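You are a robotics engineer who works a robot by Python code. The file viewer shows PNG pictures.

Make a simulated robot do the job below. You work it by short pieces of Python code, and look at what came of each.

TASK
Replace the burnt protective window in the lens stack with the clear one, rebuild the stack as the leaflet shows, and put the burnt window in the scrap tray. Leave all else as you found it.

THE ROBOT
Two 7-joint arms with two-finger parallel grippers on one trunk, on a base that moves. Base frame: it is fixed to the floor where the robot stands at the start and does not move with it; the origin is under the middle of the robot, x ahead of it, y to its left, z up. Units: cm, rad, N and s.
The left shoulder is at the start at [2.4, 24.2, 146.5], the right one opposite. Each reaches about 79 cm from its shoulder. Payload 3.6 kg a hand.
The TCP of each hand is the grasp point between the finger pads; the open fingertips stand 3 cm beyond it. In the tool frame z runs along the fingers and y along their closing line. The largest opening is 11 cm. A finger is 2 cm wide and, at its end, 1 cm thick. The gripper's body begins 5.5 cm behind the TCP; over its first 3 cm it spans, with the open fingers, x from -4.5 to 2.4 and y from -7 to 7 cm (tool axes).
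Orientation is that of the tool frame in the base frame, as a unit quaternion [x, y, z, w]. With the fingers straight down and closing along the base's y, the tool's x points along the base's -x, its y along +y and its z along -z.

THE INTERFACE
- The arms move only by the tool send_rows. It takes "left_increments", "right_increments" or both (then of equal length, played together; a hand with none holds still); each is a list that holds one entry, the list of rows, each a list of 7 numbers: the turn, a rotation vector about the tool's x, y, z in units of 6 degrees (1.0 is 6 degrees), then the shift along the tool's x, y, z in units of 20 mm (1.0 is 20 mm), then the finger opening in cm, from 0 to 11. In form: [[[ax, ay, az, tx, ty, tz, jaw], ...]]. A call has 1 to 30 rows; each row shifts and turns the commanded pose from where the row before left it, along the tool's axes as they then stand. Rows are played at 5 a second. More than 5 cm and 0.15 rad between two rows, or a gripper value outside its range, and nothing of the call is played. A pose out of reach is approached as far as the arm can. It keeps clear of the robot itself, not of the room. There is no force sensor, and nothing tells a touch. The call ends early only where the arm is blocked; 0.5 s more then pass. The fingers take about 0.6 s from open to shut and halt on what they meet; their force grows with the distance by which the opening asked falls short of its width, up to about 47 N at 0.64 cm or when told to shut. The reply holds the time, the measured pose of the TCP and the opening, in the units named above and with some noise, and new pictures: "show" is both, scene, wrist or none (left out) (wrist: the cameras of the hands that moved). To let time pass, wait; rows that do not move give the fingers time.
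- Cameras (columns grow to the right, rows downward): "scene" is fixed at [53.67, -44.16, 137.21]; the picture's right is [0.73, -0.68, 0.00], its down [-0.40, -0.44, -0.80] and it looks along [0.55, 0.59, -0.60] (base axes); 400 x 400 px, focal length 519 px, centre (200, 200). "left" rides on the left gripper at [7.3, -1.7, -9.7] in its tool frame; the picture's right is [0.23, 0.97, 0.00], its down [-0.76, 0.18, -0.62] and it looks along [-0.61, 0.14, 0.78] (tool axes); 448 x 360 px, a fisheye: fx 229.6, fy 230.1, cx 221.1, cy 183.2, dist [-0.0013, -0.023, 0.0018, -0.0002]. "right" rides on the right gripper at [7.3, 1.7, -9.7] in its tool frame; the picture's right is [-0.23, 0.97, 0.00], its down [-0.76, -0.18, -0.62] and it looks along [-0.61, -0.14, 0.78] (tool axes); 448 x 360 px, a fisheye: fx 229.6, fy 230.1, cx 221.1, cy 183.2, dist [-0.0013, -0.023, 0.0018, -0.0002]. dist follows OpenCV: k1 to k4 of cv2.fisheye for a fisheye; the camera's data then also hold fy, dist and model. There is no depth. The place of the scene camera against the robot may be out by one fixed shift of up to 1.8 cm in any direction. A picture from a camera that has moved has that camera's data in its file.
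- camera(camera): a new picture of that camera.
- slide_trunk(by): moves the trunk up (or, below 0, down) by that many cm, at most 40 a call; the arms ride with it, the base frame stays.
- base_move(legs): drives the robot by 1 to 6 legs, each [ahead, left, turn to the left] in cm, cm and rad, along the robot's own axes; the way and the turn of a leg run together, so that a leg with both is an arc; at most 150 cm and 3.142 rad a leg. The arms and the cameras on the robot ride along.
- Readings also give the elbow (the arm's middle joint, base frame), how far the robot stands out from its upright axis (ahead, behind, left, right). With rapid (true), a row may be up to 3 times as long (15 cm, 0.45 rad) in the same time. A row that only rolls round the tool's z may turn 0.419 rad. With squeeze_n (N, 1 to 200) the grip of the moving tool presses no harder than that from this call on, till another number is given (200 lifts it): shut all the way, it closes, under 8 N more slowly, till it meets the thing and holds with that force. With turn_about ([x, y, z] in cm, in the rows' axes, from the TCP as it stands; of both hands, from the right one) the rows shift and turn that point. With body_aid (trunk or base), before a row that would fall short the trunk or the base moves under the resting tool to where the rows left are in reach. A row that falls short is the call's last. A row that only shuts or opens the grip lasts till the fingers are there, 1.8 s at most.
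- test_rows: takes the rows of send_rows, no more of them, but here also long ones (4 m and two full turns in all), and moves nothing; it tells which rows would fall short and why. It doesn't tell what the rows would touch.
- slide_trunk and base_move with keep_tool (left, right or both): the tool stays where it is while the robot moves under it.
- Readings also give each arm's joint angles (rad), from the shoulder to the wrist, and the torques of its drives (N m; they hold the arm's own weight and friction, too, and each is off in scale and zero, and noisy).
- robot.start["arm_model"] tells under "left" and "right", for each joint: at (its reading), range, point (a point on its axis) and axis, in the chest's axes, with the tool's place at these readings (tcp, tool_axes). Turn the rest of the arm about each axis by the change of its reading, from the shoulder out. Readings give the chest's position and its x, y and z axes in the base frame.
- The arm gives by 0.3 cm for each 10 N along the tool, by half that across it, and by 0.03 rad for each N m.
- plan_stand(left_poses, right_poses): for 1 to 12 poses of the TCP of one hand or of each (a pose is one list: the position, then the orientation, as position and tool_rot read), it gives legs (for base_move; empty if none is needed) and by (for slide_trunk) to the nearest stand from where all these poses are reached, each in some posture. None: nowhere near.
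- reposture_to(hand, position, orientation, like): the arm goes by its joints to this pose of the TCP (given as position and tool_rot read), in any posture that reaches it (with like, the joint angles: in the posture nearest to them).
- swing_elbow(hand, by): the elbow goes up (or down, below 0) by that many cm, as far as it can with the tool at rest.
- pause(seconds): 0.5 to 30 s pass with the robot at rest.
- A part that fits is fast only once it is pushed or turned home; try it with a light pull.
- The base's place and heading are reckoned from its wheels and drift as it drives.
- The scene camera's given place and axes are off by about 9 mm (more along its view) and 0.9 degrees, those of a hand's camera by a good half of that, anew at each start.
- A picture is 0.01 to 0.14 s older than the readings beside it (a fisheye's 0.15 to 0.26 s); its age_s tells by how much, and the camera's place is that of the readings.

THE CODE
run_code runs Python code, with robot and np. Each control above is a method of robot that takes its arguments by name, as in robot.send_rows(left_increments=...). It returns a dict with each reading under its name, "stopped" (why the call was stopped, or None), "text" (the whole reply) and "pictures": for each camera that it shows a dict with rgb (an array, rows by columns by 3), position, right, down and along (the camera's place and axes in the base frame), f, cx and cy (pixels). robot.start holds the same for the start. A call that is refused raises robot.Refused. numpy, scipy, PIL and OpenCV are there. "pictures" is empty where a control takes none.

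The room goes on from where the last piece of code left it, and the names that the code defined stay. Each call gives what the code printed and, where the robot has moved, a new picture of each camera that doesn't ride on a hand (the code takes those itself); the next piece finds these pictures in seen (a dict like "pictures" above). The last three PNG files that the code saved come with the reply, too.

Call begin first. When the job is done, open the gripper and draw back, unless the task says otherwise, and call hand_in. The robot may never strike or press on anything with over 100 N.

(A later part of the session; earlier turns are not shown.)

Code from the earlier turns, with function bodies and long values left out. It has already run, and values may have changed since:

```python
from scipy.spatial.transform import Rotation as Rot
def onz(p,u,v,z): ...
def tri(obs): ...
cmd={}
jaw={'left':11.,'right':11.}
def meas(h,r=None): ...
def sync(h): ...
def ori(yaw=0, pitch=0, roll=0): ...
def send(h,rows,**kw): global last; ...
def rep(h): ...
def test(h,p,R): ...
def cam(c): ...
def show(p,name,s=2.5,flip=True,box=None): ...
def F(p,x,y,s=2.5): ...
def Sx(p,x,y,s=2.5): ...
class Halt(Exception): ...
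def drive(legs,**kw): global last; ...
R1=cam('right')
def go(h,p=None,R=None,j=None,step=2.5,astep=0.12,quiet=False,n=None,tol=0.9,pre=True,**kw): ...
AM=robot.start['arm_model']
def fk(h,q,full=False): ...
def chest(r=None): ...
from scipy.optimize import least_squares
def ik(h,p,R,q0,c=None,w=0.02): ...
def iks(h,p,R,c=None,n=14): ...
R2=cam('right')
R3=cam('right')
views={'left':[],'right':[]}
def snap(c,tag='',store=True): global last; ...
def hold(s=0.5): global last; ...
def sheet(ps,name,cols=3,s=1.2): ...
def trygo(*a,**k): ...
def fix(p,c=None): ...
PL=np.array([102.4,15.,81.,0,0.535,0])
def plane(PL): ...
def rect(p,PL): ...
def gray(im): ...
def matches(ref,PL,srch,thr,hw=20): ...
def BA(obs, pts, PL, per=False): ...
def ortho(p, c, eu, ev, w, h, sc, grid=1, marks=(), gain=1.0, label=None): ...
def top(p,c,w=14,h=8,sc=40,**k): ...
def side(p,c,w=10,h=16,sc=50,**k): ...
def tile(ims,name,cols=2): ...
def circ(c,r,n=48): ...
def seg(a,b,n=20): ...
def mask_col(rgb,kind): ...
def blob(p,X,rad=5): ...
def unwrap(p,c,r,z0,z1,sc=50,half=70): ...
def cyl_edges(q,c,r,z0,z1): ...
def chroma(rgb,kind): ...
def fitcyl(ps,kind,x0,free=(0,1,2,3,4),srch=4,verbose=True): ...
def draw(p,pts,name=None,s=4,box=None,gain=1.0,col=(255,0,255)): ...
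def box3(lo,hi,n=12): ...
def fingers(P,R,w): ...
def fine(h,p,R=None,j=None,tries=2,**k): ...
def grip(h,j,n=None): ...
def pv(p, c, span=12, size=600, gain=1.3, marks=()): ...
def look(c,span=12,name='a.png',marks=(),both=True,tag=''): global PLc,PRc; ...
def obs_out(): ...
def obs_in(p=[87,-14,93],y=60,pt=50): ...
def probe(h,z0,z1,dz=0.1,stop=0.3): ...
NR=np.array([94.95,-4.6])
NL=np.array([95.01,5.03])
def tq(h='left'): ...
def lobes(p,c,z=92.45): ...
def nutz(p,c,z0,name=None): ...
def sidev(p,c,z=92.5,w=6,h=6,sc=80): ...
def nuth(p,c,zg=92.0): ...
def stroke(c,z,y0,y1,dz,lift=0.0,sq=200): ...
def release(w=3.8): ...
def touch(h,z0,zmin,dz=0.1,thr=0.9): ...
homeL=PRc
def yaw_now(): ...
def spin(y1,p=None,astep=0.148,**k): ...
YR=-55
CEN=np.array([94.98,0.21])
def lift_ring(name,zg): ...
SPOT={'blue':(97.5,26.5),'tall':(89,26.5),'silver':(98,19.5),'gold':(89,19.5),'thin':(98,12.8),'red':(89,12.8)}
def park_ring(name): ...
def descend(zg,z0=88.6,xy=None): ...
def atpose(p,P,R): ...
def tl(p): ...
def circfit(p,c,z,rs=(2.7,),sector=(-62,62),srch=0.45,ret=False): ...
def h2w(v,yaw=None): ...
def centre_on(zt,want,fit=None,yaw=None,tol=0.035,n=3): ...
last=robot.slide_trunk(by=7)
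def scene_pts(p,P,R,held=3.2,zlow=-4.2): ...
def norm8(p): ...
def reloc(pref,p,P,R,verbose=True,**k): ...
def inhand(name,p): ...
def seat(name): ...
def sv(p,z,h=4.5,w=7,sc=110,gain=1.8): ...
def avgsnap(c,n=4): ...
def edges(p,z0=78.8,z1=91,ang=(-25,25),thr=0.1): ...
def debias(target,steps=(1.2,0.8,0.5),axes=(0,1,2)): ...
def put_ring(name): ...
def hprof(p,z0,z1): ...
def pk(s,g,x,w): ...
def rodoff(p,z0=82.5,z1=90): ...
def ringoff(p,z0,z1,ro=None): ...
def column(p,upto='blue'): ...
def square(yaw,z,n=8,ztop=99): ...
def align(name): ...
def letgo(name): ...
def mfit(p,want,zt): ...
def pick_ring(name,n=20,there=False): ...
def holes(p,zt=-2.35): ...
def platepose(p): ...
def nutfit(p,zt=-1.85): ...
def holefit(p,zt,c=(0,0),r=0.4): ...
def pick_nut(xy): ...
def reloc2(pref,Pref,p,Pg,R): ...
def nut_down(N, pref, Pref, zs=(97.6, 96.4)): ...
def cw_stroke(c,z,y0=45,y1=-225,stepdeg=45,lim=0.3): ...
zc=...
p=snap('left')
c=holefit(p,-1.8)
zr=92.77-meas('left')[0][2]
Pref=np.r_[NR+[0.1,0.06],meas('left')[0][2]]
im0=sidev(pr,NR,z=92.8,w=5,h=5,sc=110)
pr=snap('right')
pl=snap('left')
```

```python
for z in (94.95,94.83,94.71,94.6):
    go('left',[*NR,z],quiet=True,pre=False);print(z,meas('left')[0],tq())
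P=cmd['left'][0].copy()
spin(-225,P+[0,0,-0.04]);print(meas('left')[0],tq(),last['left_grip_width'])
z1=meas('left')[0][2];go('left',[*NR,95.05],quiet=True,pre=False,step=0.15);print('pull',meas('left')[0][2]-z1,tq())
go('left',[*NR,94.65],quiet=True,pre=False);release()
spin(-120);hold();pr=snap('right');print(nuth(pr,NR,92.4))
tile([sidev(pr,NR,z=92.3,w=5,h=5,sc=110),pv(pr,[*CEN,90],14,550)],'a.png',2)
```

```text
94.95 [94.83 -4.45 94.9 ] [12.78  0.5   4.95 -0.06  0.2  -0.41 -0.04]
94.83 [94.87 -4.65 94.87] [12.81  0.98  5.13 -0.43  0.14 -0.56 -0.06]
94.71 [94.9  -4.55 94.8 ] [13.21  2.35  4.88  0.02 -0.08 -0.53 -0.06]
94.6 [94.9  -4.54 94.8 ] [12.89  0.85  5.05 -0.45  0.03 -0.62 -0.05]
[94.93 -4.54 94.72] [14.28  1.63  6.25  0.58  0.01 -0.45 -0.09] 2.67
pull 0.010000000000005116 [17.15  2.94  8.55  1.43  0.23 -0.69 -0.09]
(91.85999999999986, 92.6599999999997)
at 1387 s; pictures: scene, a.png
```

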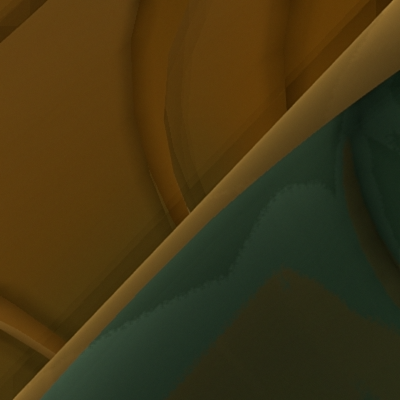

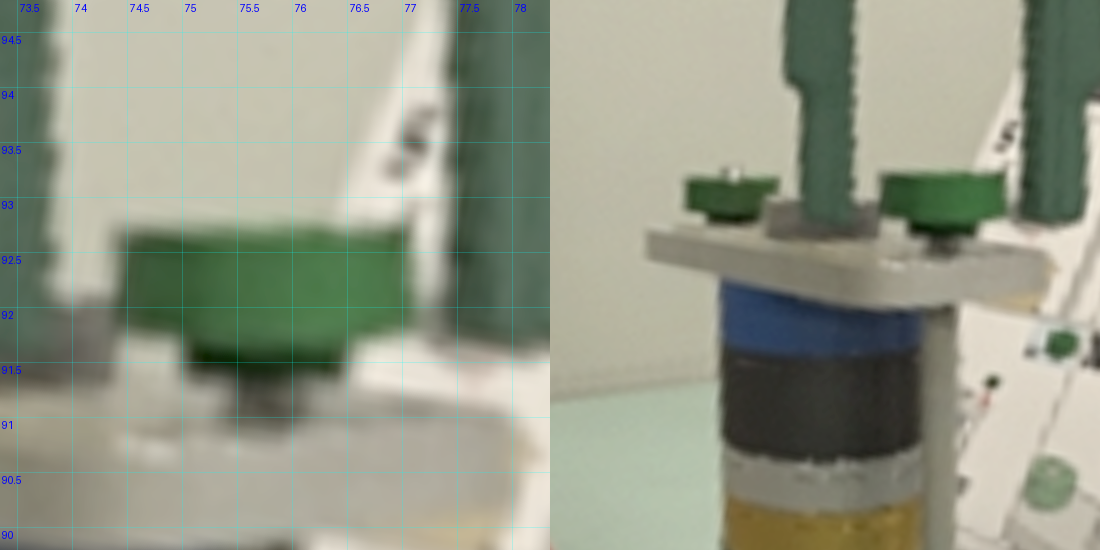

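```python
zr_=94.6
for k in range(4):
    tight,y=cw_stroke(NR,zr_,stepdeg=45 if k<3 else 22.5,lim=0.2);release();zr_-=0.094
    spin(-120);hold();pr=snap('right');print(nuth(pr,NR,92.1))
    if tight: break
pr=avgsnap('right')
tile([sidev(pr,NR,z=92.3,w=5,h=5,sc=110),sidev(pr,NL,z=92.3,w=5,h=5,sc=110),pv(pr,[*CEN,90],14,550)],'a.png',3)
```

```text
['0: -0.08/-0.1/2.58', '-45: -0.04/-0.3/2.58', '-90: -0.08/-0.2/2.58', '-135: -0.12/-0.2/2.58', '-180: -0.07/-0.2/2.58', '-225: -0.06/-0.0/2.58'] tq1 13.2
(91.7599999999998, 92.61999999999964)
['0: -0.07/-0.3/2.59', '-45: -0.07/-0.2/2.59', '-90: -0.03/-0.0/2.59', '-135: -0.10/0.0/2.59', '-180: -0.09/-0.2/2.59', '-225: -0.04/-0.2/2.59'] tq1 14.6
(91.65999999999983, 92.51999999999965)
['0: -0.08/-0.1/2.61', '-45: -0.14/0.1/2.61', '-90: -0.06/-0.2/2.61', '-135: -0.04/-0.2/2.61', '-180: -0.03/-0.2/2.61', '-225: -0.07/-0.3/2.61'] tq1 15.2
(91.57999999999984, 92.41999999999967)
['22: -0.10/0.1/2.63', '0: -0.08/-0.2/2.63', '-22: -0.09/0.0/2.63', '-45: 0.00/-0.0/2.63', '-67: -0.04/0.3/2.63', '-90: -0.13/0.3/2.63', '-112: -0.06/0.1/2.63', '-135: -0.11/-0.1/2.63', '-157: -0.11/-0.1/2.63', '-180: -0.07/-0.2/2.63', '-202: 0.04/0.0/2.63', '-225: -0.06/-0.2/2.63'] tq1 16.2
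(91.47999999999986, 92.33999999999969)
at 1468 s; pictures: scene, a.png
```

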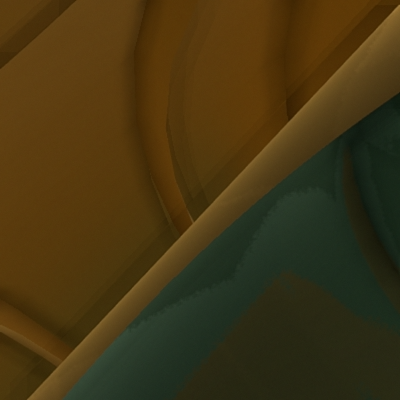

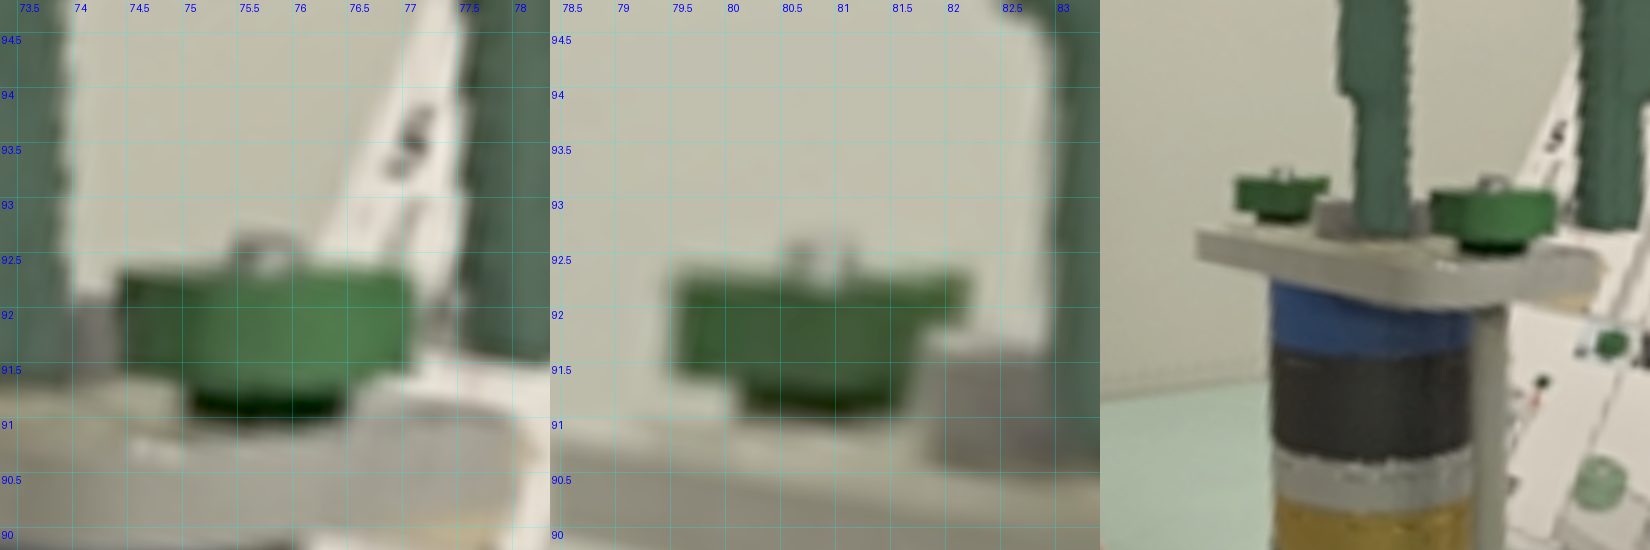

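```python
ph={'L':-45.,'R':-45.};tot={'L':3.625,'R':3.625};NN={'L':NL,'R':NR}
def quarter(k,deg=90,stepdeg=10,lim=0.3):
    c=NN[k];y0=ph[k]
    P=cmd['left'][0];go('left',[P[0],P[1],97],quiet=True,pre=False,step=1.2);spin(y0,[*c,97]);debias([*c,94.3],steps=(2.2,1.7,1.2,0.6))
    jaw['left']=0;send('left',[[0,0,0,0,0,0,0.]]*2,squeeze_n=200);log=[];tight=False;w0=last['left_grip_width'];y=y0
    for y in np.arange(y0-stepdeg,y0-deg-0.1,-stepdeg):
        go('left',None,ori(y),astep=0.1,pre=False,quiet=True)
        t=tq();ae=np.degrees((meas('left')[1]*cmd['left'][1].inv()).as_rotvec())[2];log.append('%d: %.2f/%.1f/%.2f'%(y0-y,t[6],ae,last['left_grip_width']))
        if t[6]<-0.05-lim: tight=True;break
    tot[k]+=(y0-y)/360;ph[k]=y+30*np.round((-45-y)/30);release()
    print(k,round(tot[k],2),tight,w0,log);return tight
for k in 'RLRL':
    if quarter(k): break
go('left',cmd['left'][0]+[0,0,4],quiet=True,pre=False);hold();pr=avgsnap('right')
tile([sidev(pr,NR,z=92.3,w=5,h=5,sc=110),sidev(pr,NL,z=92.3,w=5,h=5,sc=110),pv(pr,[*CEN,90],14,550)],'a.png',3)
```

```text
bias [-0.04 -0.02  0.28]
R 3.88 False 2.62 ['10: -0.11/-0.0/2.62', '20: -0.15/-0.1/2.62', '30: -0.13/-0.0/2.62', '40: -0.15/0.1/2.62', '50: -0.16/0.4/2.62', '60: -0.11/0.1/2.62', '70: -0.07/-0.0/2.62', '80: -0.15/0.4/2.62', '90: -0.05/0.2/2.62']
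bias [-0.13 -0.02  0.04]
L 3.88 False 2.58 ['10: -0.11/0.1/2.58', '20: -0.14/0.0/2.58', '30: -0.11/0.1/2.58', '40: -0.20/-0.1/2.58', '50: -0.17/0.4/2.58', '60: -0.15/0.2/2.58', '70: -0.14/0.3/2.58', '80: -0.22/0.4/2.58', '90: -0.17/0.2/2.58']
bias [ 0.1  -0.06 -0.06]
R 4.12 False 2.59 ['10: -0.23/0.2/2.59', '20: -0.16/0.1/2.59', '30: -0.20/0.1/2.59', '40: -0.20/0.1/2.59', '50: -0.15/0.2/2.59', '60: -0.20/0.3/2.59', '70: -0.17/0.3/2.59', '80: -0.25/0.4/2.59', '90: -0.16/0.2/2.59']
bias [0.02 0.11 0.05]
L 4.12 True 2.61 ['10: -0.21/0.2/2.61', '20: -0.19/0.3/2.61', '30: -0.24/0.4/2.61', '40: -0.19/0.3/2.61', '50: -0.26/0.2/2.61', '60: -0.24/0.2/2.61', '70: -0.25/0.3/2.61', '80: -0.23/0.1/2.61', '90: -0.60/0.6/2.62']
at 1528 s; pictures: scene, a.png
```

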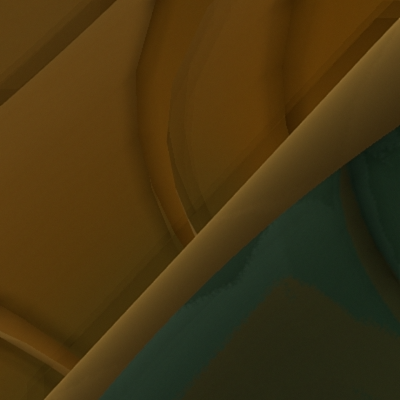

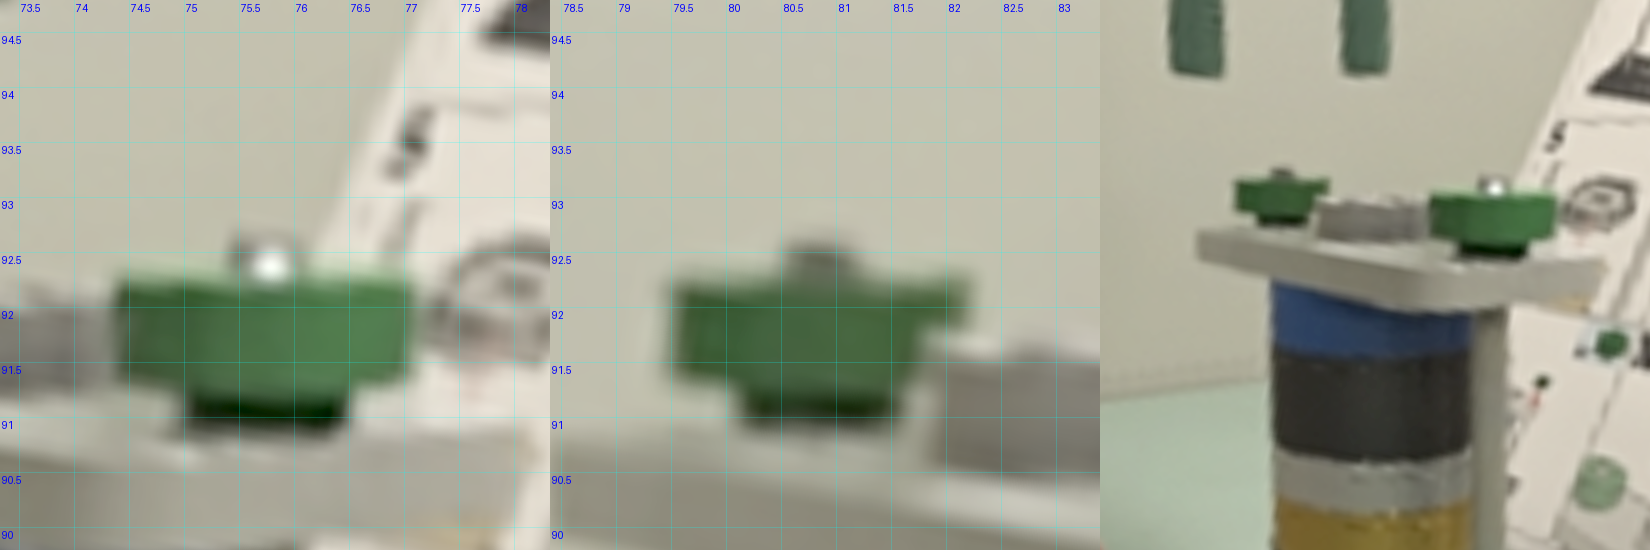

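```python
tR=quarter('R',deg=120,stepdeg=5,lim=0.38)
tL=quarter('L',deg=20,stepdeg=2.5,lim=0.38)
go('left',cmd['left'][0]+[0,0,4],quiet=True,pre=False);hold();pr=avgsnap('right')
tile([sidev(pr,NR,z=92.3,w=5,h=5,sc=110),sidev(pr,NL,z=92.3,w=5,h=5,sc=110),pv(pr,[*CEN,90],14,550)],'a.png',3)
```

```text
bias [-0.07 -0.09 -0.09]
R 4.24 True 2.61 ['5: -0.22/0.4/2.61', '10: -0.29/0.3/2.61', '15: -0.29/0.2/2.61', '20: -0.28/0.6/2.61', '25: -0.30/0.4/2.61', '30: -0.25/0.1/2.61', '35: -0.31/0.5/2.61', '40: -0.64/0.8/2.62']
bias [ 0.06 -0.04 -0.08]
L 4.13 True 2.59 ['2: -0.52/0.9/2.63']
at 1549 s; pictures: scene, a.png
```

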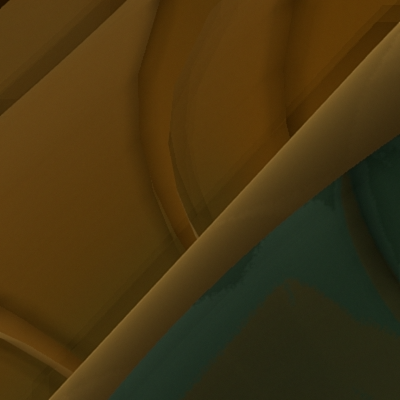

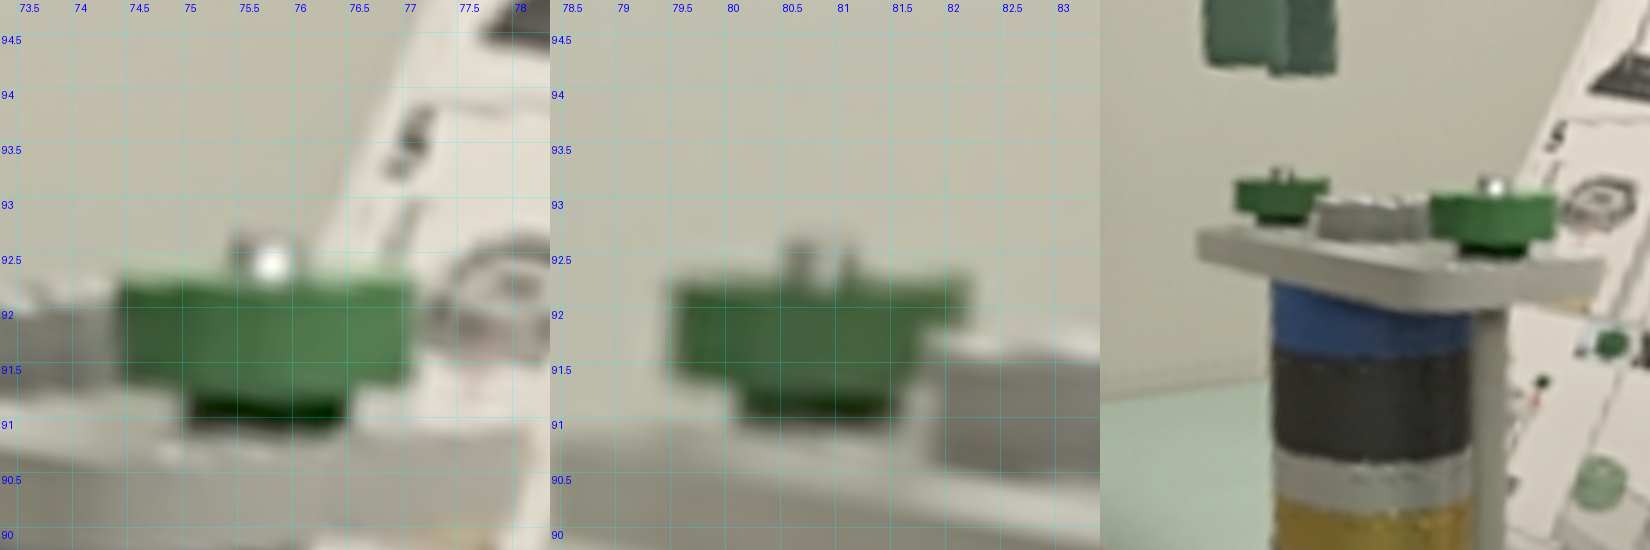

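```python
def capfit(p,dz=0): return fitcyl([tl(p)],'yellow',[0,0,1.85,-3.1+dz,-1.75+dz],free=(0,1),srch=6,verbose=False)[:2]
# reference: the pictures of the cap being lifted
caps=[p for p in views['left'] if abs(p['grip']['left']-3.75)<0.03 and abs(p['tcp']['left'][0][1]-0.2)<0.3 and p['tcp']['left'][0][2]>94.4]
print([(p['tcp']['left'][0],capfit(p)) for p in caps[:2]]);capref=caps[0];CC0=capfit(capref)
go('left',[*NL,101],quiet=True);obs_out()
spin(-90,[98.95,-17.87,101]);go('left',[98.95,-17.87,84],j=5.2,quiet=True)
debias([98.95,-17.87,81.12])
for i in range(3):
    hold();p=snap('left');d=capfit(p)-CC0;print(d,meas('left')[0])
    if abs(d).max()<0.07 or i==2: break
    assert abs(d).max()<0.6
    go('left',cmd['left'][0]+h2w(0.9*d,-90),quiet=True,pre=False)
grip('left',0,15);P=cmd['left'][0];go('left',P+[0,0,1.5],step=0.4,quiet=True);go('left',[P[0],P[1],100],step=1.5,quiet=True)
go('left',[95,0.2,100],quiet=True);obs_in();go('left',[95,0.2,96.5],quiet=True,step=1);go('left',[95,0.2,95.55],quiet=True,step=0.5)
hold();p=snap('left');d=capfit(p)-CC0;print('in hand',d)
for i in range(4):
    hold();p=snap('left');s,a=reloc(capref,p,np.array([95,0.2,94.55]),ori(-90),held=6.6,zlow=-4.5)
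    e=s+h2w(d,-90)-[0,0,1.0];print('  e',e)
    if np.linalg.norm(e[:2])<0.045 or i==3: break
    assert abs(e).max()<0.6
    P,R=cmd['left'];cmd['left']=(P+0.8*e,Rot.from_rotvec(0.4*a)*R if i==0 else R);go('left',P,R,quiet=True,pre=False)
pr=snap('right')
tile([pv(p,[*CEN,92],9),pv(pr,[*CEN,92],8),pv(capref,[*CEN,92],9)],'a.png',3)
```

```text
[(array([94.95,  0.21, 94.55]), array([0.06, 0.04])), (array([94.89,  0.26, 99.98]), array([0.06, 0.06]))]
bias [-0.11  0.12  0.14]
[ 0.14 -0.04] [ 99.02 -17.88  81.01]
[-0.04  0.  ] [ 98.88 -18.11  81.12]
left t 1563.5 pos [ 98.86 -18.11  81.08] err [-0.05 -0.11 -0.04] aerr(deg) [ 0.24 -0.08  0.16] grip 3.77 q [ 1.18  0.01 -2.    0.86  1.78 -1.14 -0.27]
in hand [-0.02  0.02]
reloc n 82 base 3 shift at tip [ 0.12 -0.14  0.91] rot [ 0.37 -0.    0.33] med 0.06
  e [ 0.14 -0.12 -0.09]
reloc n 82 base 3 shift at tip [ 0.09 -0.06  0.96] rot [0.37 0.   0.34] med 0.05
  e [ 0.11 -0.04 -0.04]
reloc n 82 base 3 shift at tip [-0.05  0.03  1.  ] rot [0.35 0.02 0.29] med 0.05
  e [-0.04  0.05  0.  ]
reloc n 82 base 3 shift at tip [-0.06  0.01  0.99] rot [0.39 0.01 0.35] med 0.06
  e [-0.04  0.03 -0.01]
at 1578 s; pictures: scene, a.png
```

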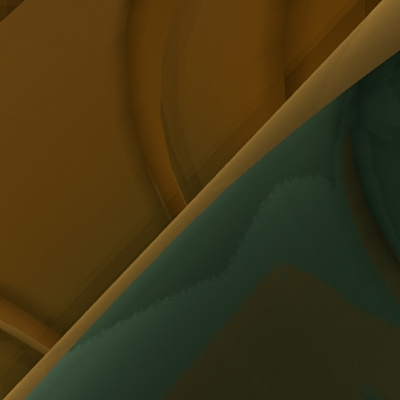

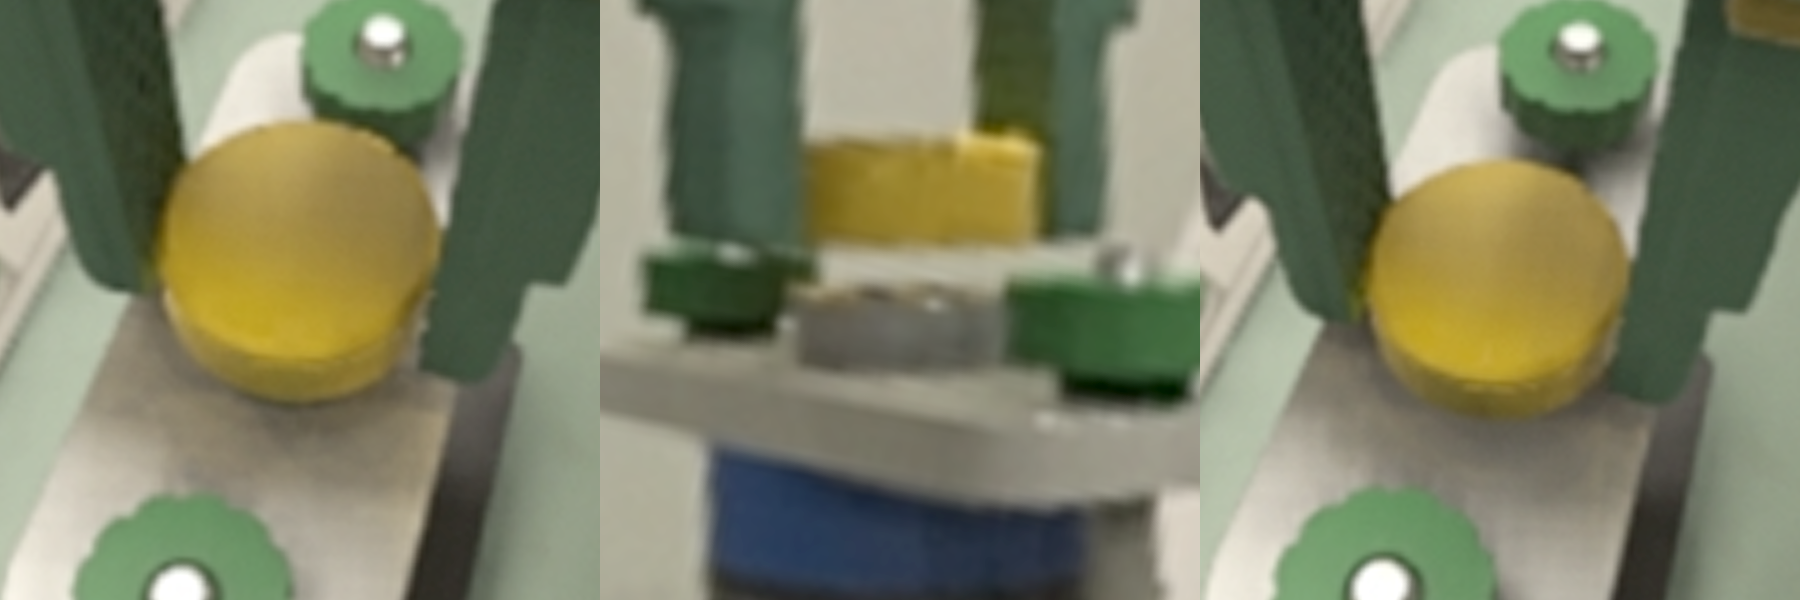

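```python
z=touch('left',95.15,93.7,dz=0.12,thr=2.2)
hold();pr=avgsnap('right');p=snap('left');reloc(capref,p,np.array([95,0.2,94.55]),ori(-90),held=6.6,zlow=-4.5)
cap0=[q for q in views['right'] if q['tag']=='' and abs(q['tcp']['left'][0][2]-94.11)<0.1 and abs(q['grip']['left']-5.42)<0.05][0]
tile([pv(pr,[*CEN,91.5],8),pv(cap0,[*CEN,91.5],8)],'a.png',2)
```

```text
touch ['95.03/95.18:-0.2', '94.91/95.06:0.3', '94.79/94.82:-0.1', '94.67/94.78:-0.4', '94.55/94.66:0.4', '94.43/94.52:-0.9', '94.31/94.32:0.2', '94.19/94.29:-1.0', '94.07/94.21:-0.0', '93.95/94.06:-0.7', '93.83/94.02:-1.3', '93.71/94.02:-3.0']
reloc n 82 base 3 shift at tip [-0.   -0.02 -0.61] rot [0.26 0.04 0.27] med 0.04
at 1586 s; pictures: scene, a.png
```

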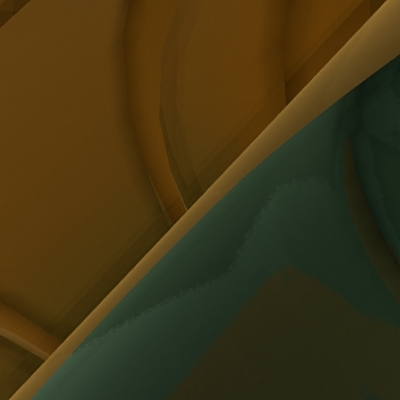

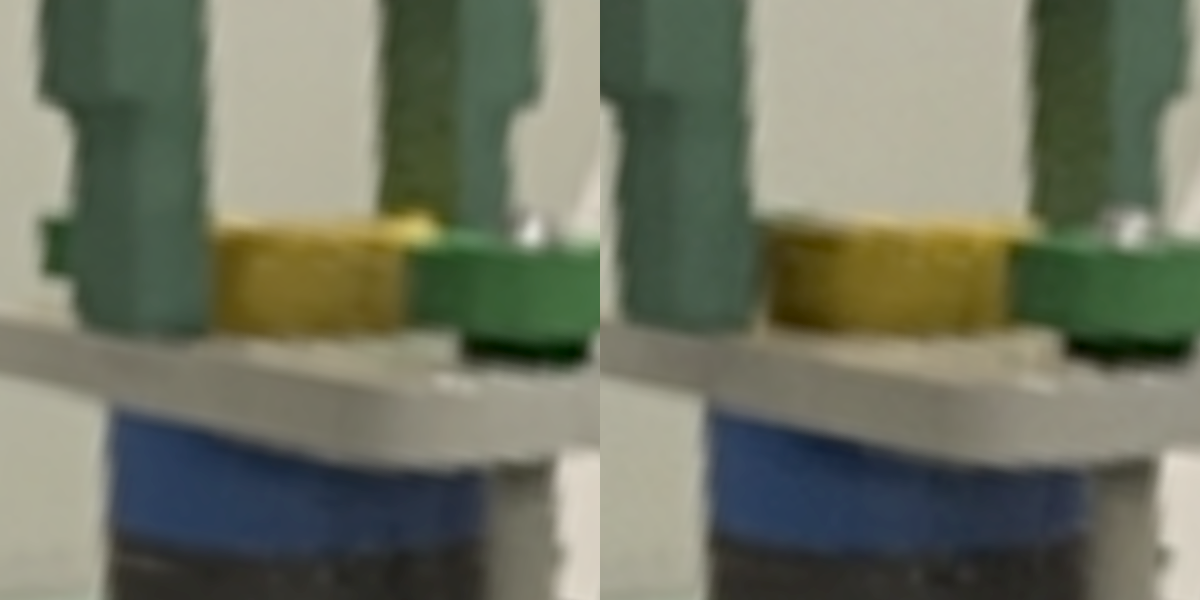

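```python
go('left',[95,0.2,93.95],quiet=True,pre=False);release(5.4)
go('left',[95,0.2,97],quiet=True,step=0.8);grip('left',0,15)
z=touch('left',95.9,94.9,dz=0.1,thr=2.6)
go('left',[95,0.2,102],quiet=True,step=1,j=6.8)
go('left',[92,12,104],ori(YR),quiet=True)
hold();f1=avgsnap('right')
go('right',[85,-12,92],ori(45,50),quiet=True);go('right',[84,-8,89],ori(38,50),quiet=True);hold();f2=avgsnap('right')
column(f2);print(edges(f2,78.8,90.,(-50,-25)),edges(f2,78.8,90.,(25,50)))
tile([pv(f1,[*CEN,87],17,800),pv(f2,[*CEN,86.5],17,800)],'a.png',2)
```

```text
left t 1591.6 pos [94.91  0.28 97.13] err [-0.09  0.08  0.13] aerr(deg) [ 0.    0.   -0.32] grip 0.02 q [ 1.6   0.74 -2.04  1.8   1.79 -1.3  -0.12]
touch ['95.80/95.81:0.8', '95.70/95.71:-0.1', '95.60/95.66:-0.4', '95.50/95.73:-0.2', '95.40/95.53:-0.1', '95.30/95.51:0.1', '95.20/95.50:-1.2', '95.10/95.50:-2.3', '95.00/95.50:-2.6']
{'rods': [-0.0, -0.09], 'seat': [0.04, 5.22], 'red': [-0.02, 5.26], 'thin': [0.02, 5.3], 'gold': [0.27, 5.65], 'silver': [0.07, 5.34], 'tall': [0.05, 5.26], 'blue': [0.1, 5.29]}
[79.2  80.5  82.02 83.12 84.72 85.86 88.46] [79.22 80.54 82.02 83.1  84.72 85.92 88.46 89.78]
at 1604 s; pictures: scene, a.png
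```

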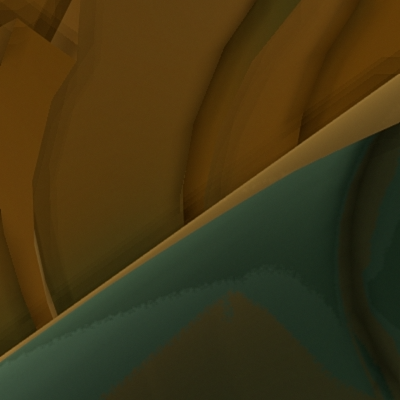

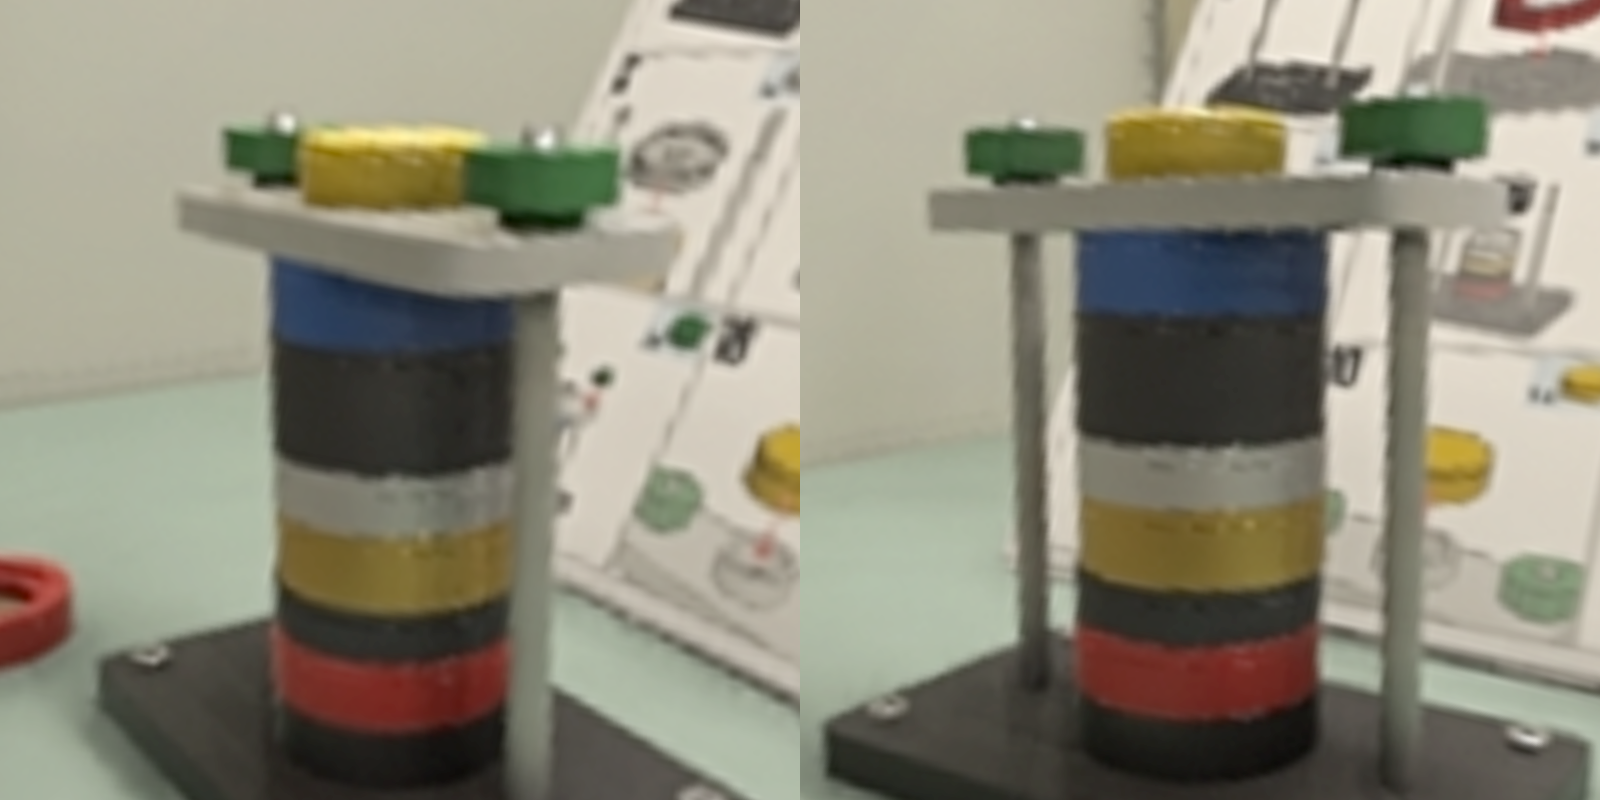

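```python
go('right',[84,-12,98],ori(40,45),quiet=True);go('right',[90,-30,104],ori(60,30),quiet=True)
go('right',[90,-40,100],ori(130,10),quiet=True)
go('right',[80,-44,92],ori(150,25));hold();T1=snap('right')
B=np.array(last['robot x, y, heading'][:2])
draw(T1,[circ([*B,78],r,72) for r in (12,16,20)]+[seg([83.7,-42,78],[83.7,36,78],60)],'a.png',s=2.5)
p=views['left'][8]
draw(p,[circ([*B,78],r,72) for r in (12,16,20)]+[seg([83.7,-42,78],[83.7,36,78],60)],'b.png',s=2.5)
R1['cam']=R2['cam']='right'
for z in (78.3,82): print(z,[onz(*F(fix(R2),x,y),z) for x,y in [(366,823),(264,830),(373,877),(261,881),(320,851)]])
print(tri([F(fix(R1),420,494),F(fix(R2),366,823)]),tri([F(fix(R1),541,503),F(fix(R2),531,854)]))
o,u,v=plane(PL);print('leaflet top',o+29.6*v,o+29.6*v+41*u)
```

```text
right t 1611.6 pos [ 79.77 -44.12  92.16] err [-0.23 -0.12  0.16] aerr(deg) [ 0.19  0.32 -0.07] grip 11.02 q [ 0.24  0.67 -0.52  1.98  2.04 -2.43 -0.93]
78.3 [array([143.8 ,  -5.16,  78.3 ]), array([144.48,  10.78,  78.3 ]), array([134.74,  -5.41,  78.3 ]), array([135.43,  10.96,  78.3 ]), array([139.95,   1.83,  78.3 ])]
82 [array([141.23,  -6.41,  82.  ]), array([141.87,   8.64,  82.  ]), array([132.67,  -6.65,  82.  ]), array([133.32,   8.81,  82.  ]), array([137.59,   0.2 ,  82.  ])]
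(array([139.72,  -6.97,  84.09]), [array([-0.4,  0.1]), array([ 0.4, -0.2])]) (array([118.96, -26.57, 105.4 ]), [array([ 0.6, -0.2]), array([-0.6,  0.3])])
leaflet top [120.65  14.89 104.79] [119.26 -26.09 104.79]
at 1612 s; pictures: scene, a.png, b.png
```

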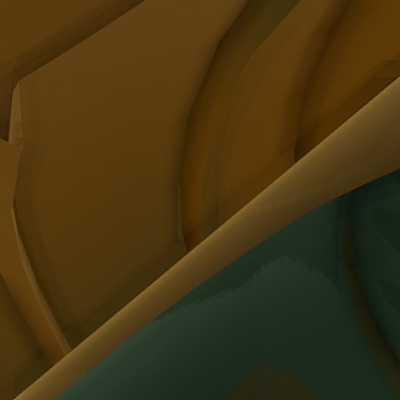

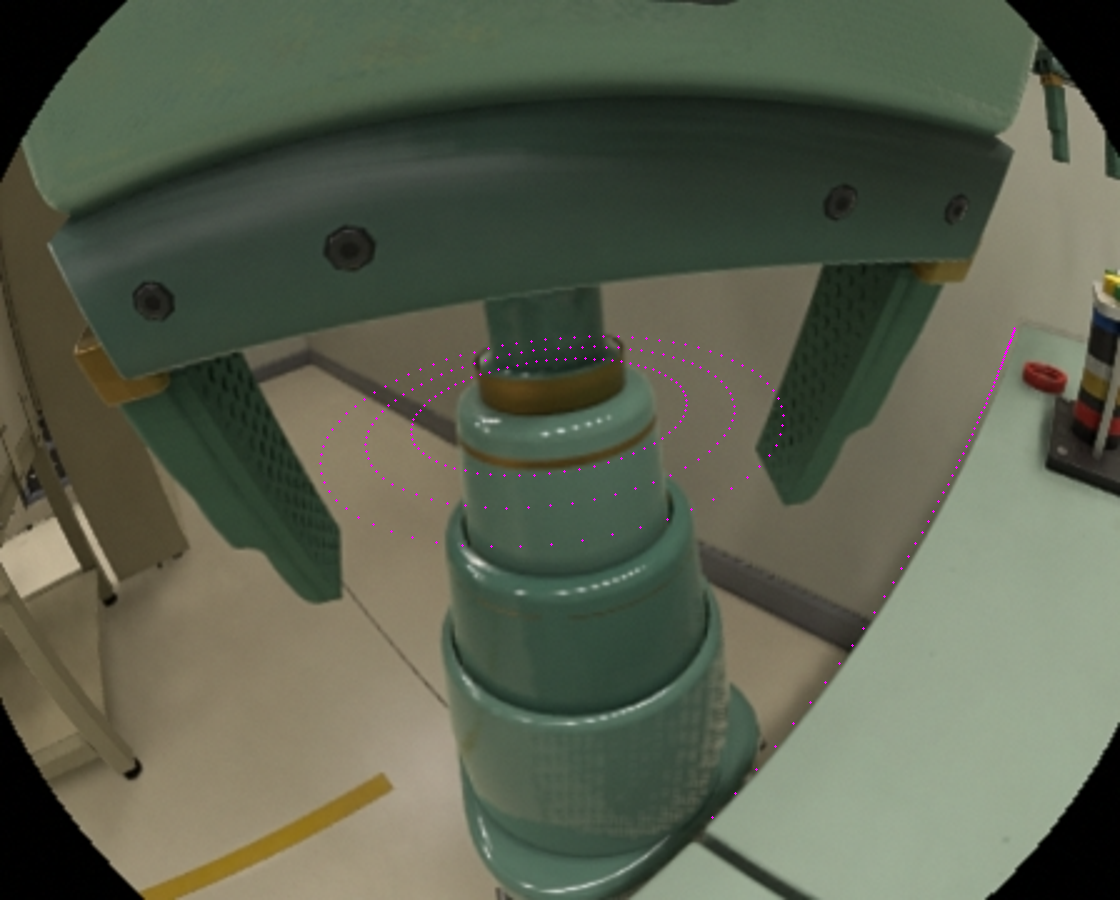

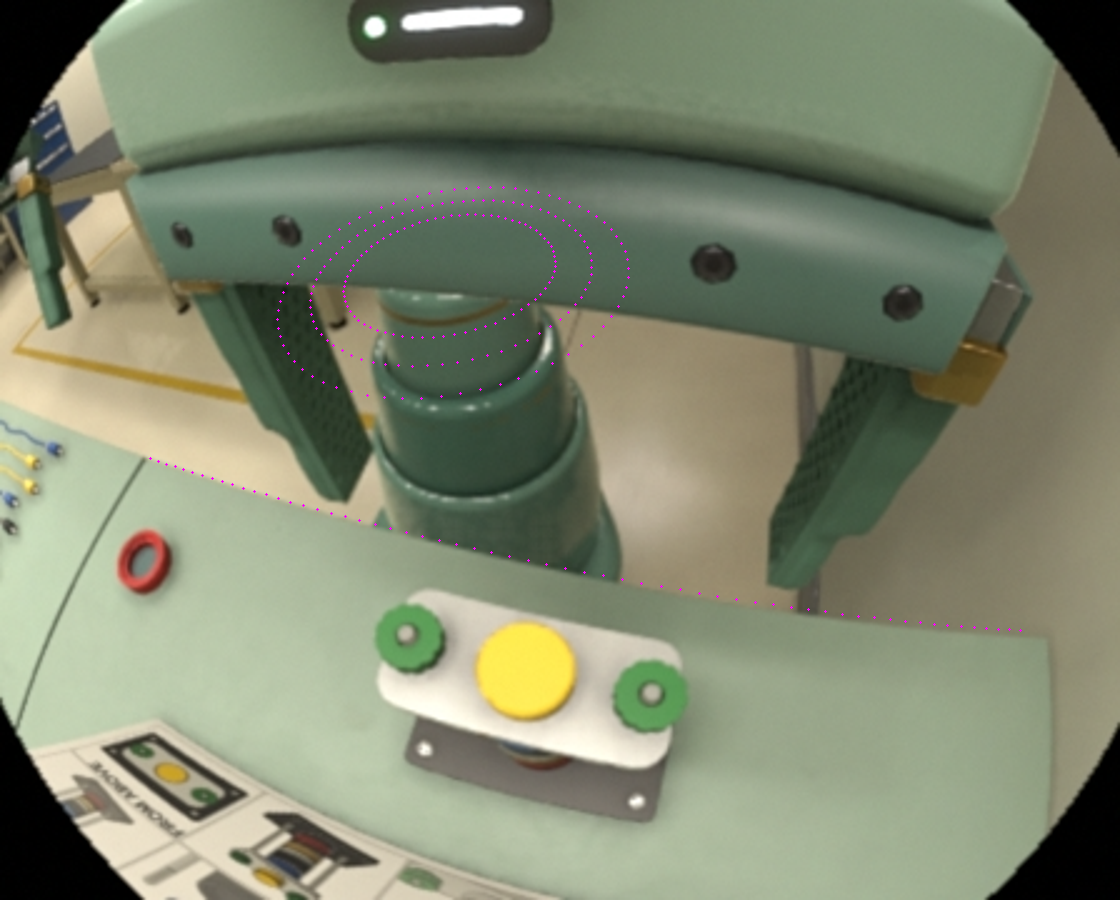

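```python
go('right',[72,-52,92],ori(110,5),quiet=True)
go('right',[70,-52,70],ori(80,-5));hold();T2=snap('right')
R3['cam']='right'
show(T2,'a.png');print(fix(T2)['position'])
```

```text
right t 1616.2 pos [ 69.84 -51.98  70.23] err [-0.16  0.02  0.23] aerr(deg) [-0.04  0.06  0.09] grip 11.02 q [-0.4   0.33 -0.19  1.67  0.54 -1.41 -0.73]
[ 67.26 -57.63  79.84]
at 1617 s; pictures: scene, a.png
```

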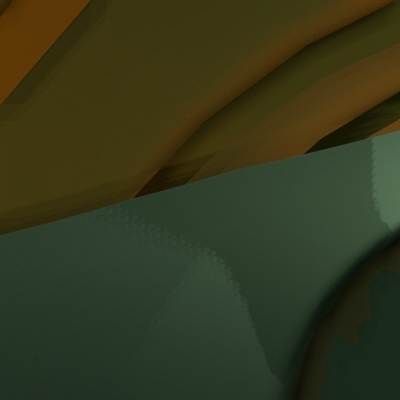

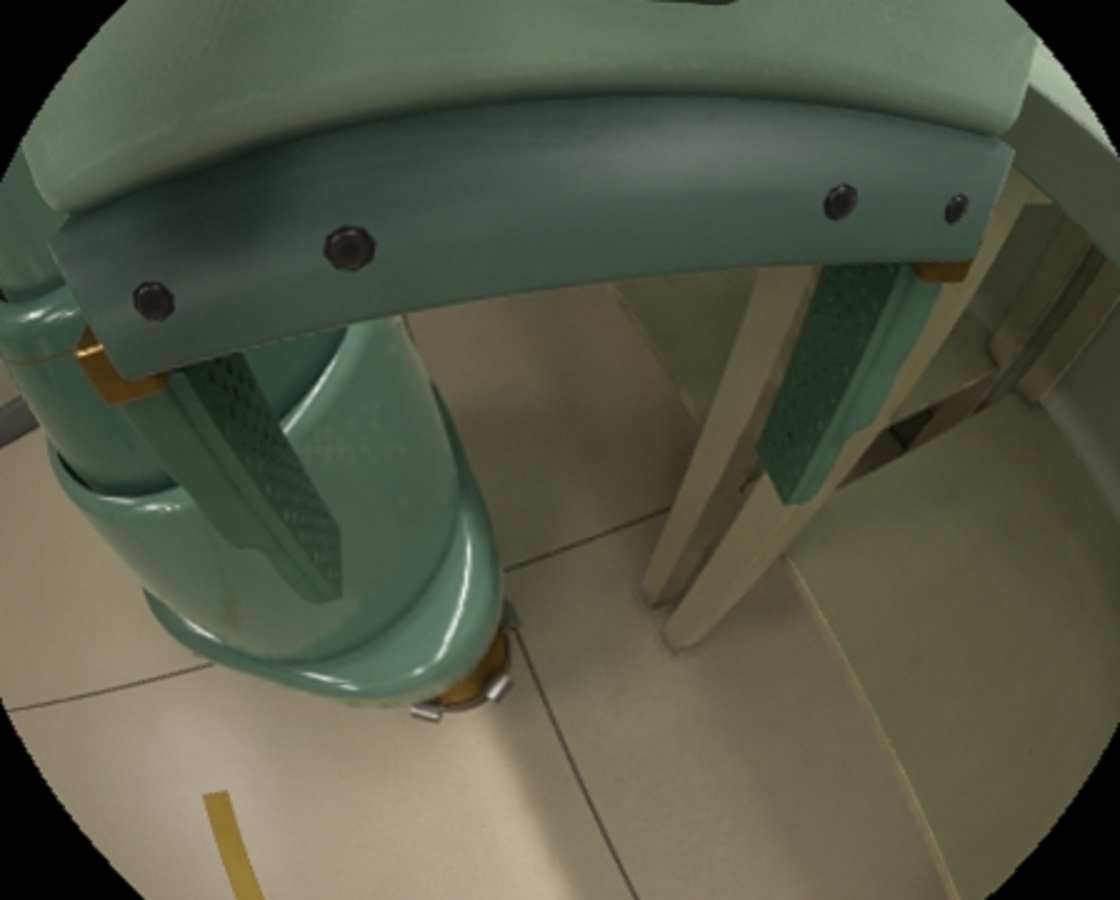

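```python
q2=fix(T2);q3=fix(R3);q1=fix(T1)
print('legs',onz(*F(q2,643,598),0),onz(*F(q2,664,642),0))
for z in (15,20,25,30): print(z,'shelf',onz(*F(q2,612,290),z),onz(*F(q2,695,420),z),onz(*F(q2,860,690),z),'| R3',onz(*F(q3,400,397),z))
for z in (3,8,13): print(z,'wheel',[onz(*F(q2,x,y),z)[:2]-B for x,y in [(425,718),(505,695),(517,615)]],'R3',[onz(*F(q3,x,y),z)[:2]-[39.79,-14.77] for x,y in [(510,587),(562,596),(578,640)]])
for z in (12,18,24): print(z,'body',[onz(*F(q2,x,y),z)[:2]-B for x,y in [(380,705),(460,675),(503,590),(470,460)]])
o_,u_,v_=plane(PL);E0=o_+29.7*v_;E1=E0+41*u_
def segdist(a,b,c,d):
    A=seg(a,b,40)[:,None];Bq=seg(c,d,60)[None];return np.linalg.norm(A-Bq,axis=2).min()
def chest_at(bx,by,hd,z):
    fw=np.interp(z,[124.4,131.4,136.4,146.5],[3.7,2.25,1.45,0.4]);til=np.interp(z,[124.4,131.4,136.4,146.5],[0.095,0.058,0.035,0.01])
    Rz=Rot.from_euler('z',hd,degrees=True);return np.array([bx,by,z])+Rz.apply([fw,0,0]),(Rz*Rot.from_euler('y',-til)).as_matrix()
def ikc(h,p,R,q0,cc,C,w=0.02):
    pl=C.T@(np.array(p)-cc);Rl=C.T@R.as_matrix();lo,hi=np.array(AM[h]['range']).T;q0=np.clip(q0,lo+0.02,hi-0.02)
    def f(q):
        a,b=fk(h,q); return np.r_[a-pl,20*Rot.from_matrix(b@Rl.T).as_rotvec(),w*(q-q0)]
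    s=least_squares(f,q0,bounds=(lo+0.01,hi-0.01));pts=cc+fk(h,s.x,True)[2]@C.T
    return s.x,np.linalg.norm(s.fun[:6]),pts
for bx,by,hd,z in [(65,-8,-60,133),(66,-8,-70,136),(67,-6,-75,138),(66,-4,-80,138),(66,-4,-90,138)]:
    cc,C=chest_at(bx,by,hd,z)
    for q0 in ([1.5,1.2,-1.6,0.8,1.8,-1.4,0],[0.8,1.2,-0.6,0.8,1.8,-2,0],[2.2,1.0,-2.4,0.8,1.8,-1.0,0]):
        q,e,pts=ikc('left',[136,1,82.5],ori(-20),np.array(q0),cc,C)
        print((bx,by,hd,z),round(e,2),q,'sh',pts[1],'el',pts[3],'clear %.1f'%segdist(pts[3],pts[5],E0,E1))
```

```text
legs [ 89.42 -38.91   0.  ] [ 89.25 -46.19   0.  ]
15 shelf [104.89   6.9   15.  ] [104.   -22.14  15.  ] [104.47 -65.51  15.  ] | R3 [ 99.34 -24.41  15.  ]
20 shelf [101.99   1.92  20.  ] [101.16 -24.88  20.  ] [101.6  -64.91  20.  ] | R3 [ 97.88 -24.82  20.  ]
25 shelf [99.08 -3.05 25.  ] [ 98.33 -27.61  25.  ] [ 98.73 -64.3   25.  ] | R3 [ 96.42 -25.23  25.  ]
30 shelf [96.18 -8.03 30.  ] [ 95.5  -30.35  30.  ] [ 95.86 -63.69  30.  ] | R3 [ 94.96 -25.65  30.  ]
3 wheel [array([  2.98, -22.34]), array([ 14.14, -22.98]), array([ 19.75, -13.08])] R3 [array([ 18.62, -16.51]), array([ 13.05, -25.62]), array([  3.27, -25.31])]
8 wheel [array([  3.8, -23.2]), array([ 14.23, -23.8 ]), array([ 19.48, -14.55])] R3 [array([ 19.07, -16.59]), array([ 13.74, -25.31]), array([  4.38, -25.01])]
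13 wheel [array([  4.62, -24.07]), array([ 14.33, -24.63]), array([ 19.2 , -16.02])] R3 [array([ 19.52, -16.66]), array([ 14.43, -24.99]), array([  5.49, -24.71])]
12 body [array([ -0.28, -20.71]), array([ 10.2 , -20.32]), array([ 18.82, -12.06]), array([21.04,  7.46])]
18 body [array([  1.12, -22.04]), array([ 10.67, -21.68]), array([ 18.53, -14.14]), array([20.55,  3.64])]
24 body [array([  2.53, -23.36]), array([ 11.15, -23.03]), array([ 18.24, -16.23]), array([20.07, -0.17])]
(65, -8, -60, 133) 0.0 [ 0.66  1.19 -1.7   0.8   2.34 -0.84  0.29] sh [ 87.91   0.68 133.12] el [116.6    6.88 122.17] clear 9.1
(65, -8, -60, 133) 0.0 [ 0.12  1.09 -0.59  0.8   1.77 -1.14  0.46] sh [ 87.91   0.68 133.12] el [113.79   9.67 117.92] clear 6.6
(65, -8, -60, 133) 0.0 [ 0.94  1.15 -2.25  0.8   2.71 -0.73  0.12] sh [ 87.91   0.68 133.12] el [117.46   4.53 123.45] clear 9.8
(66, -8, -70, 136) 0.0 [ 0.32  1.26 -1.6   0.77  2.69 -0.67  0.02] sh [ 89.91  -2.98 136.09] el [118.37   2.89 124.38] clear 10.4
(66, -8, -70, 136) 0.0 [-0.24  1.13 -0.48  0.77  1.99 -0.92  0.31] sh [ 89.91  -2.98 136.09] el [115.81   6.79 121.42] clear 8.6
(66, -8, -70, 136) 0.0 [ 0.45  1.25 -1.84  0.77  2.85 -0.64 -0.06] sh [ 89.91  -2.98 136.09] el [118.65   1.98 124.65] clear 10.6
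(67, -6, -75, 138) 0.0 [ 0.14  1.23 -1.49  0.75  2.8  -0.61 -0.04] sh [ 91.19  -2.86 138.08] el [119.26   2.13 125.09] clear 10.9
(67, -6, -75, 138) 0.0 [-0.35  1.08 -0.39  0.75  2.01 -0.86  0.29] sh [ 91.19  -2.86 138.08] el [116.7    6.36 122.4 ] clear 9.2
(67, -6, -75, 138) 0.0 [ 0.17  1.23 -1.56  0.75  2.85 -0.6  -0.07] sh [ 91.19  -2.86 138.08] el [119.34   1.85 125.16] clear 10.9
(66, -4, -80, 138) 0.0 [-0.08  1.2  -1.26  0.67  2.85 -0.67 -0.07] sh [ 90.37  -2.98 138.08] el [118.1    1.62 124.24] clear 10.3
(66, -4, -80, 138) 0.0 [-0.43  1.04 -0.27  0.67  2.05 -0.89  0.23] sh [ 90.37  -2.98 138.08] el [115.89   5.27 121.87] clear 8.8
(66, -4, -80, 138) 0.0 [-0.08  1.2  -1.26  0.67  2.85 -0.67 -0.07] sh [ 90.37  -2.98 138.08] el [118.1    1.62 124.24] clear 10.3
(66, -4, -90, 138) 0.0 [-0.6   1.08 -0.64  0.57  2.85 -0.73 -0.16] sh [ 90.18  -7.23 138.08] el [116.91  -0.44 123.21] clear 9.6
(66, -4, -90, 138) 0.0 [-0.69  0.91  0.07  0.57  2.13 -0.9   0.07] sh [ 90.18  -7.23 138.08] el [115.02   2.09 121.41] clear 8.4
(66, -4, -90, 138) 0.0 [-0.6   1.08 -0.64  0.57  2.85 -0.73 -0.16] sh [ 90.18  -7.23 138.08] el [116.91  -0.44 123.21] clear 9.6
at 1617 s; pictures: none, as the robot has not moved
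```

```python
go('right',[72,-52,92],ori(80,5),quiet=True);go('right',[84,-48,108],ori(30,10))
s=SPOT['red']
go('left',[*s,99],ori(YR),j=6.8,quiet=True);go('left',[*s,85],quiet=True)
debias([*s,81.7])
centre_on(-1.85,(0,0),fit=lambda p:mfit(p,(-0.1,0),-1.85),tol=0.15,n=2)
grip('left',0,25);P=cmd['left'][0]
go('left',P+[0,0,1.5],step=0.5,quiet=True);go('left',[P[0],P[1],104],step=1.5,quiet=True);go('left',[97,2,113],step=2)
hold();p=snap('left');show(p,'a.png',s=2);print(last['text'])
```

```text
right t 1621.2 pos [ 84.03 -47.91 108.22] err [0.03 0.09 0.22] aerr(deg) [-0.3   0.07 -0.25] grip 11.02 q [ 0.47  0.97 -0.42  2.45  2.06 -2.4   1.41]
bias [-0.08 -0.    0.03]
centre [-0.09  0.03] 0.016 [88.98 12.69 81.79]
left t 1628.1 pos [89.01 12.89 81.8 ] err [0.01 0.09 0.1 ] aerr(deg) [-0.15  0.21 -0.28] grip 5.31 q [ 1.27  0.92 -2.13  1.59  1.47 -0.88  0.15]
left t 1634.5 pos [ 97.05   2.04 113.22] err [0.05 0.04 0.22] aerr(deg) [-0.15  0.21 -0.28] grip 5.31 q [ 1.94  0.82 -1.97  1.83  2.23 -1.63  0.48]
time_s: 1635.0
left_position: [97.01, 2.0, 113.25]
left_tool_rot: [0.464, 0.886, -0.002, -0.001]
left_grip_width: 5.31
left_joint angles: [1.944, 0.82, -1.965, 1.838, 2.232, -1.634, 0.48]
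left_joint torques: [13.57, -1.72, 7.01, -1.34, -0.05, 0.01, -0.04]
left_elbow: [78.19, 23.55, 137.54]
right_position: [84.04, -47.86, 108.32]
right_tool_rot: [-0.258, 0.962, 0.02, 0.082]
right_grip_width: 11.02
right_joint angles: [0.459, 0.962, -0.41, 2.452, 2.063, -2.409, 1.407]
right_joint torques: [6.74, 5.88, 4.71, 3.05, -0.12, 0.11, 0.05]
right_elbow: [65.43, -70.69, 114.85]
trunk travel left (down, up): [-42.6, 33.7]
robot x, y, heading: [51.7, -21.98, 0.0]
stands out: [51.1, 31.6, 52.6, 56.6]
chest position: [53.82, -21.73, 131.5]
chest axes: [[0.9983, -0.0005, -0.0576], [0.0005, 1.0, 0.0001], [0.0576, -0.0001, 0.9983]]
at 1635 s; pictures: scene, a.png
```

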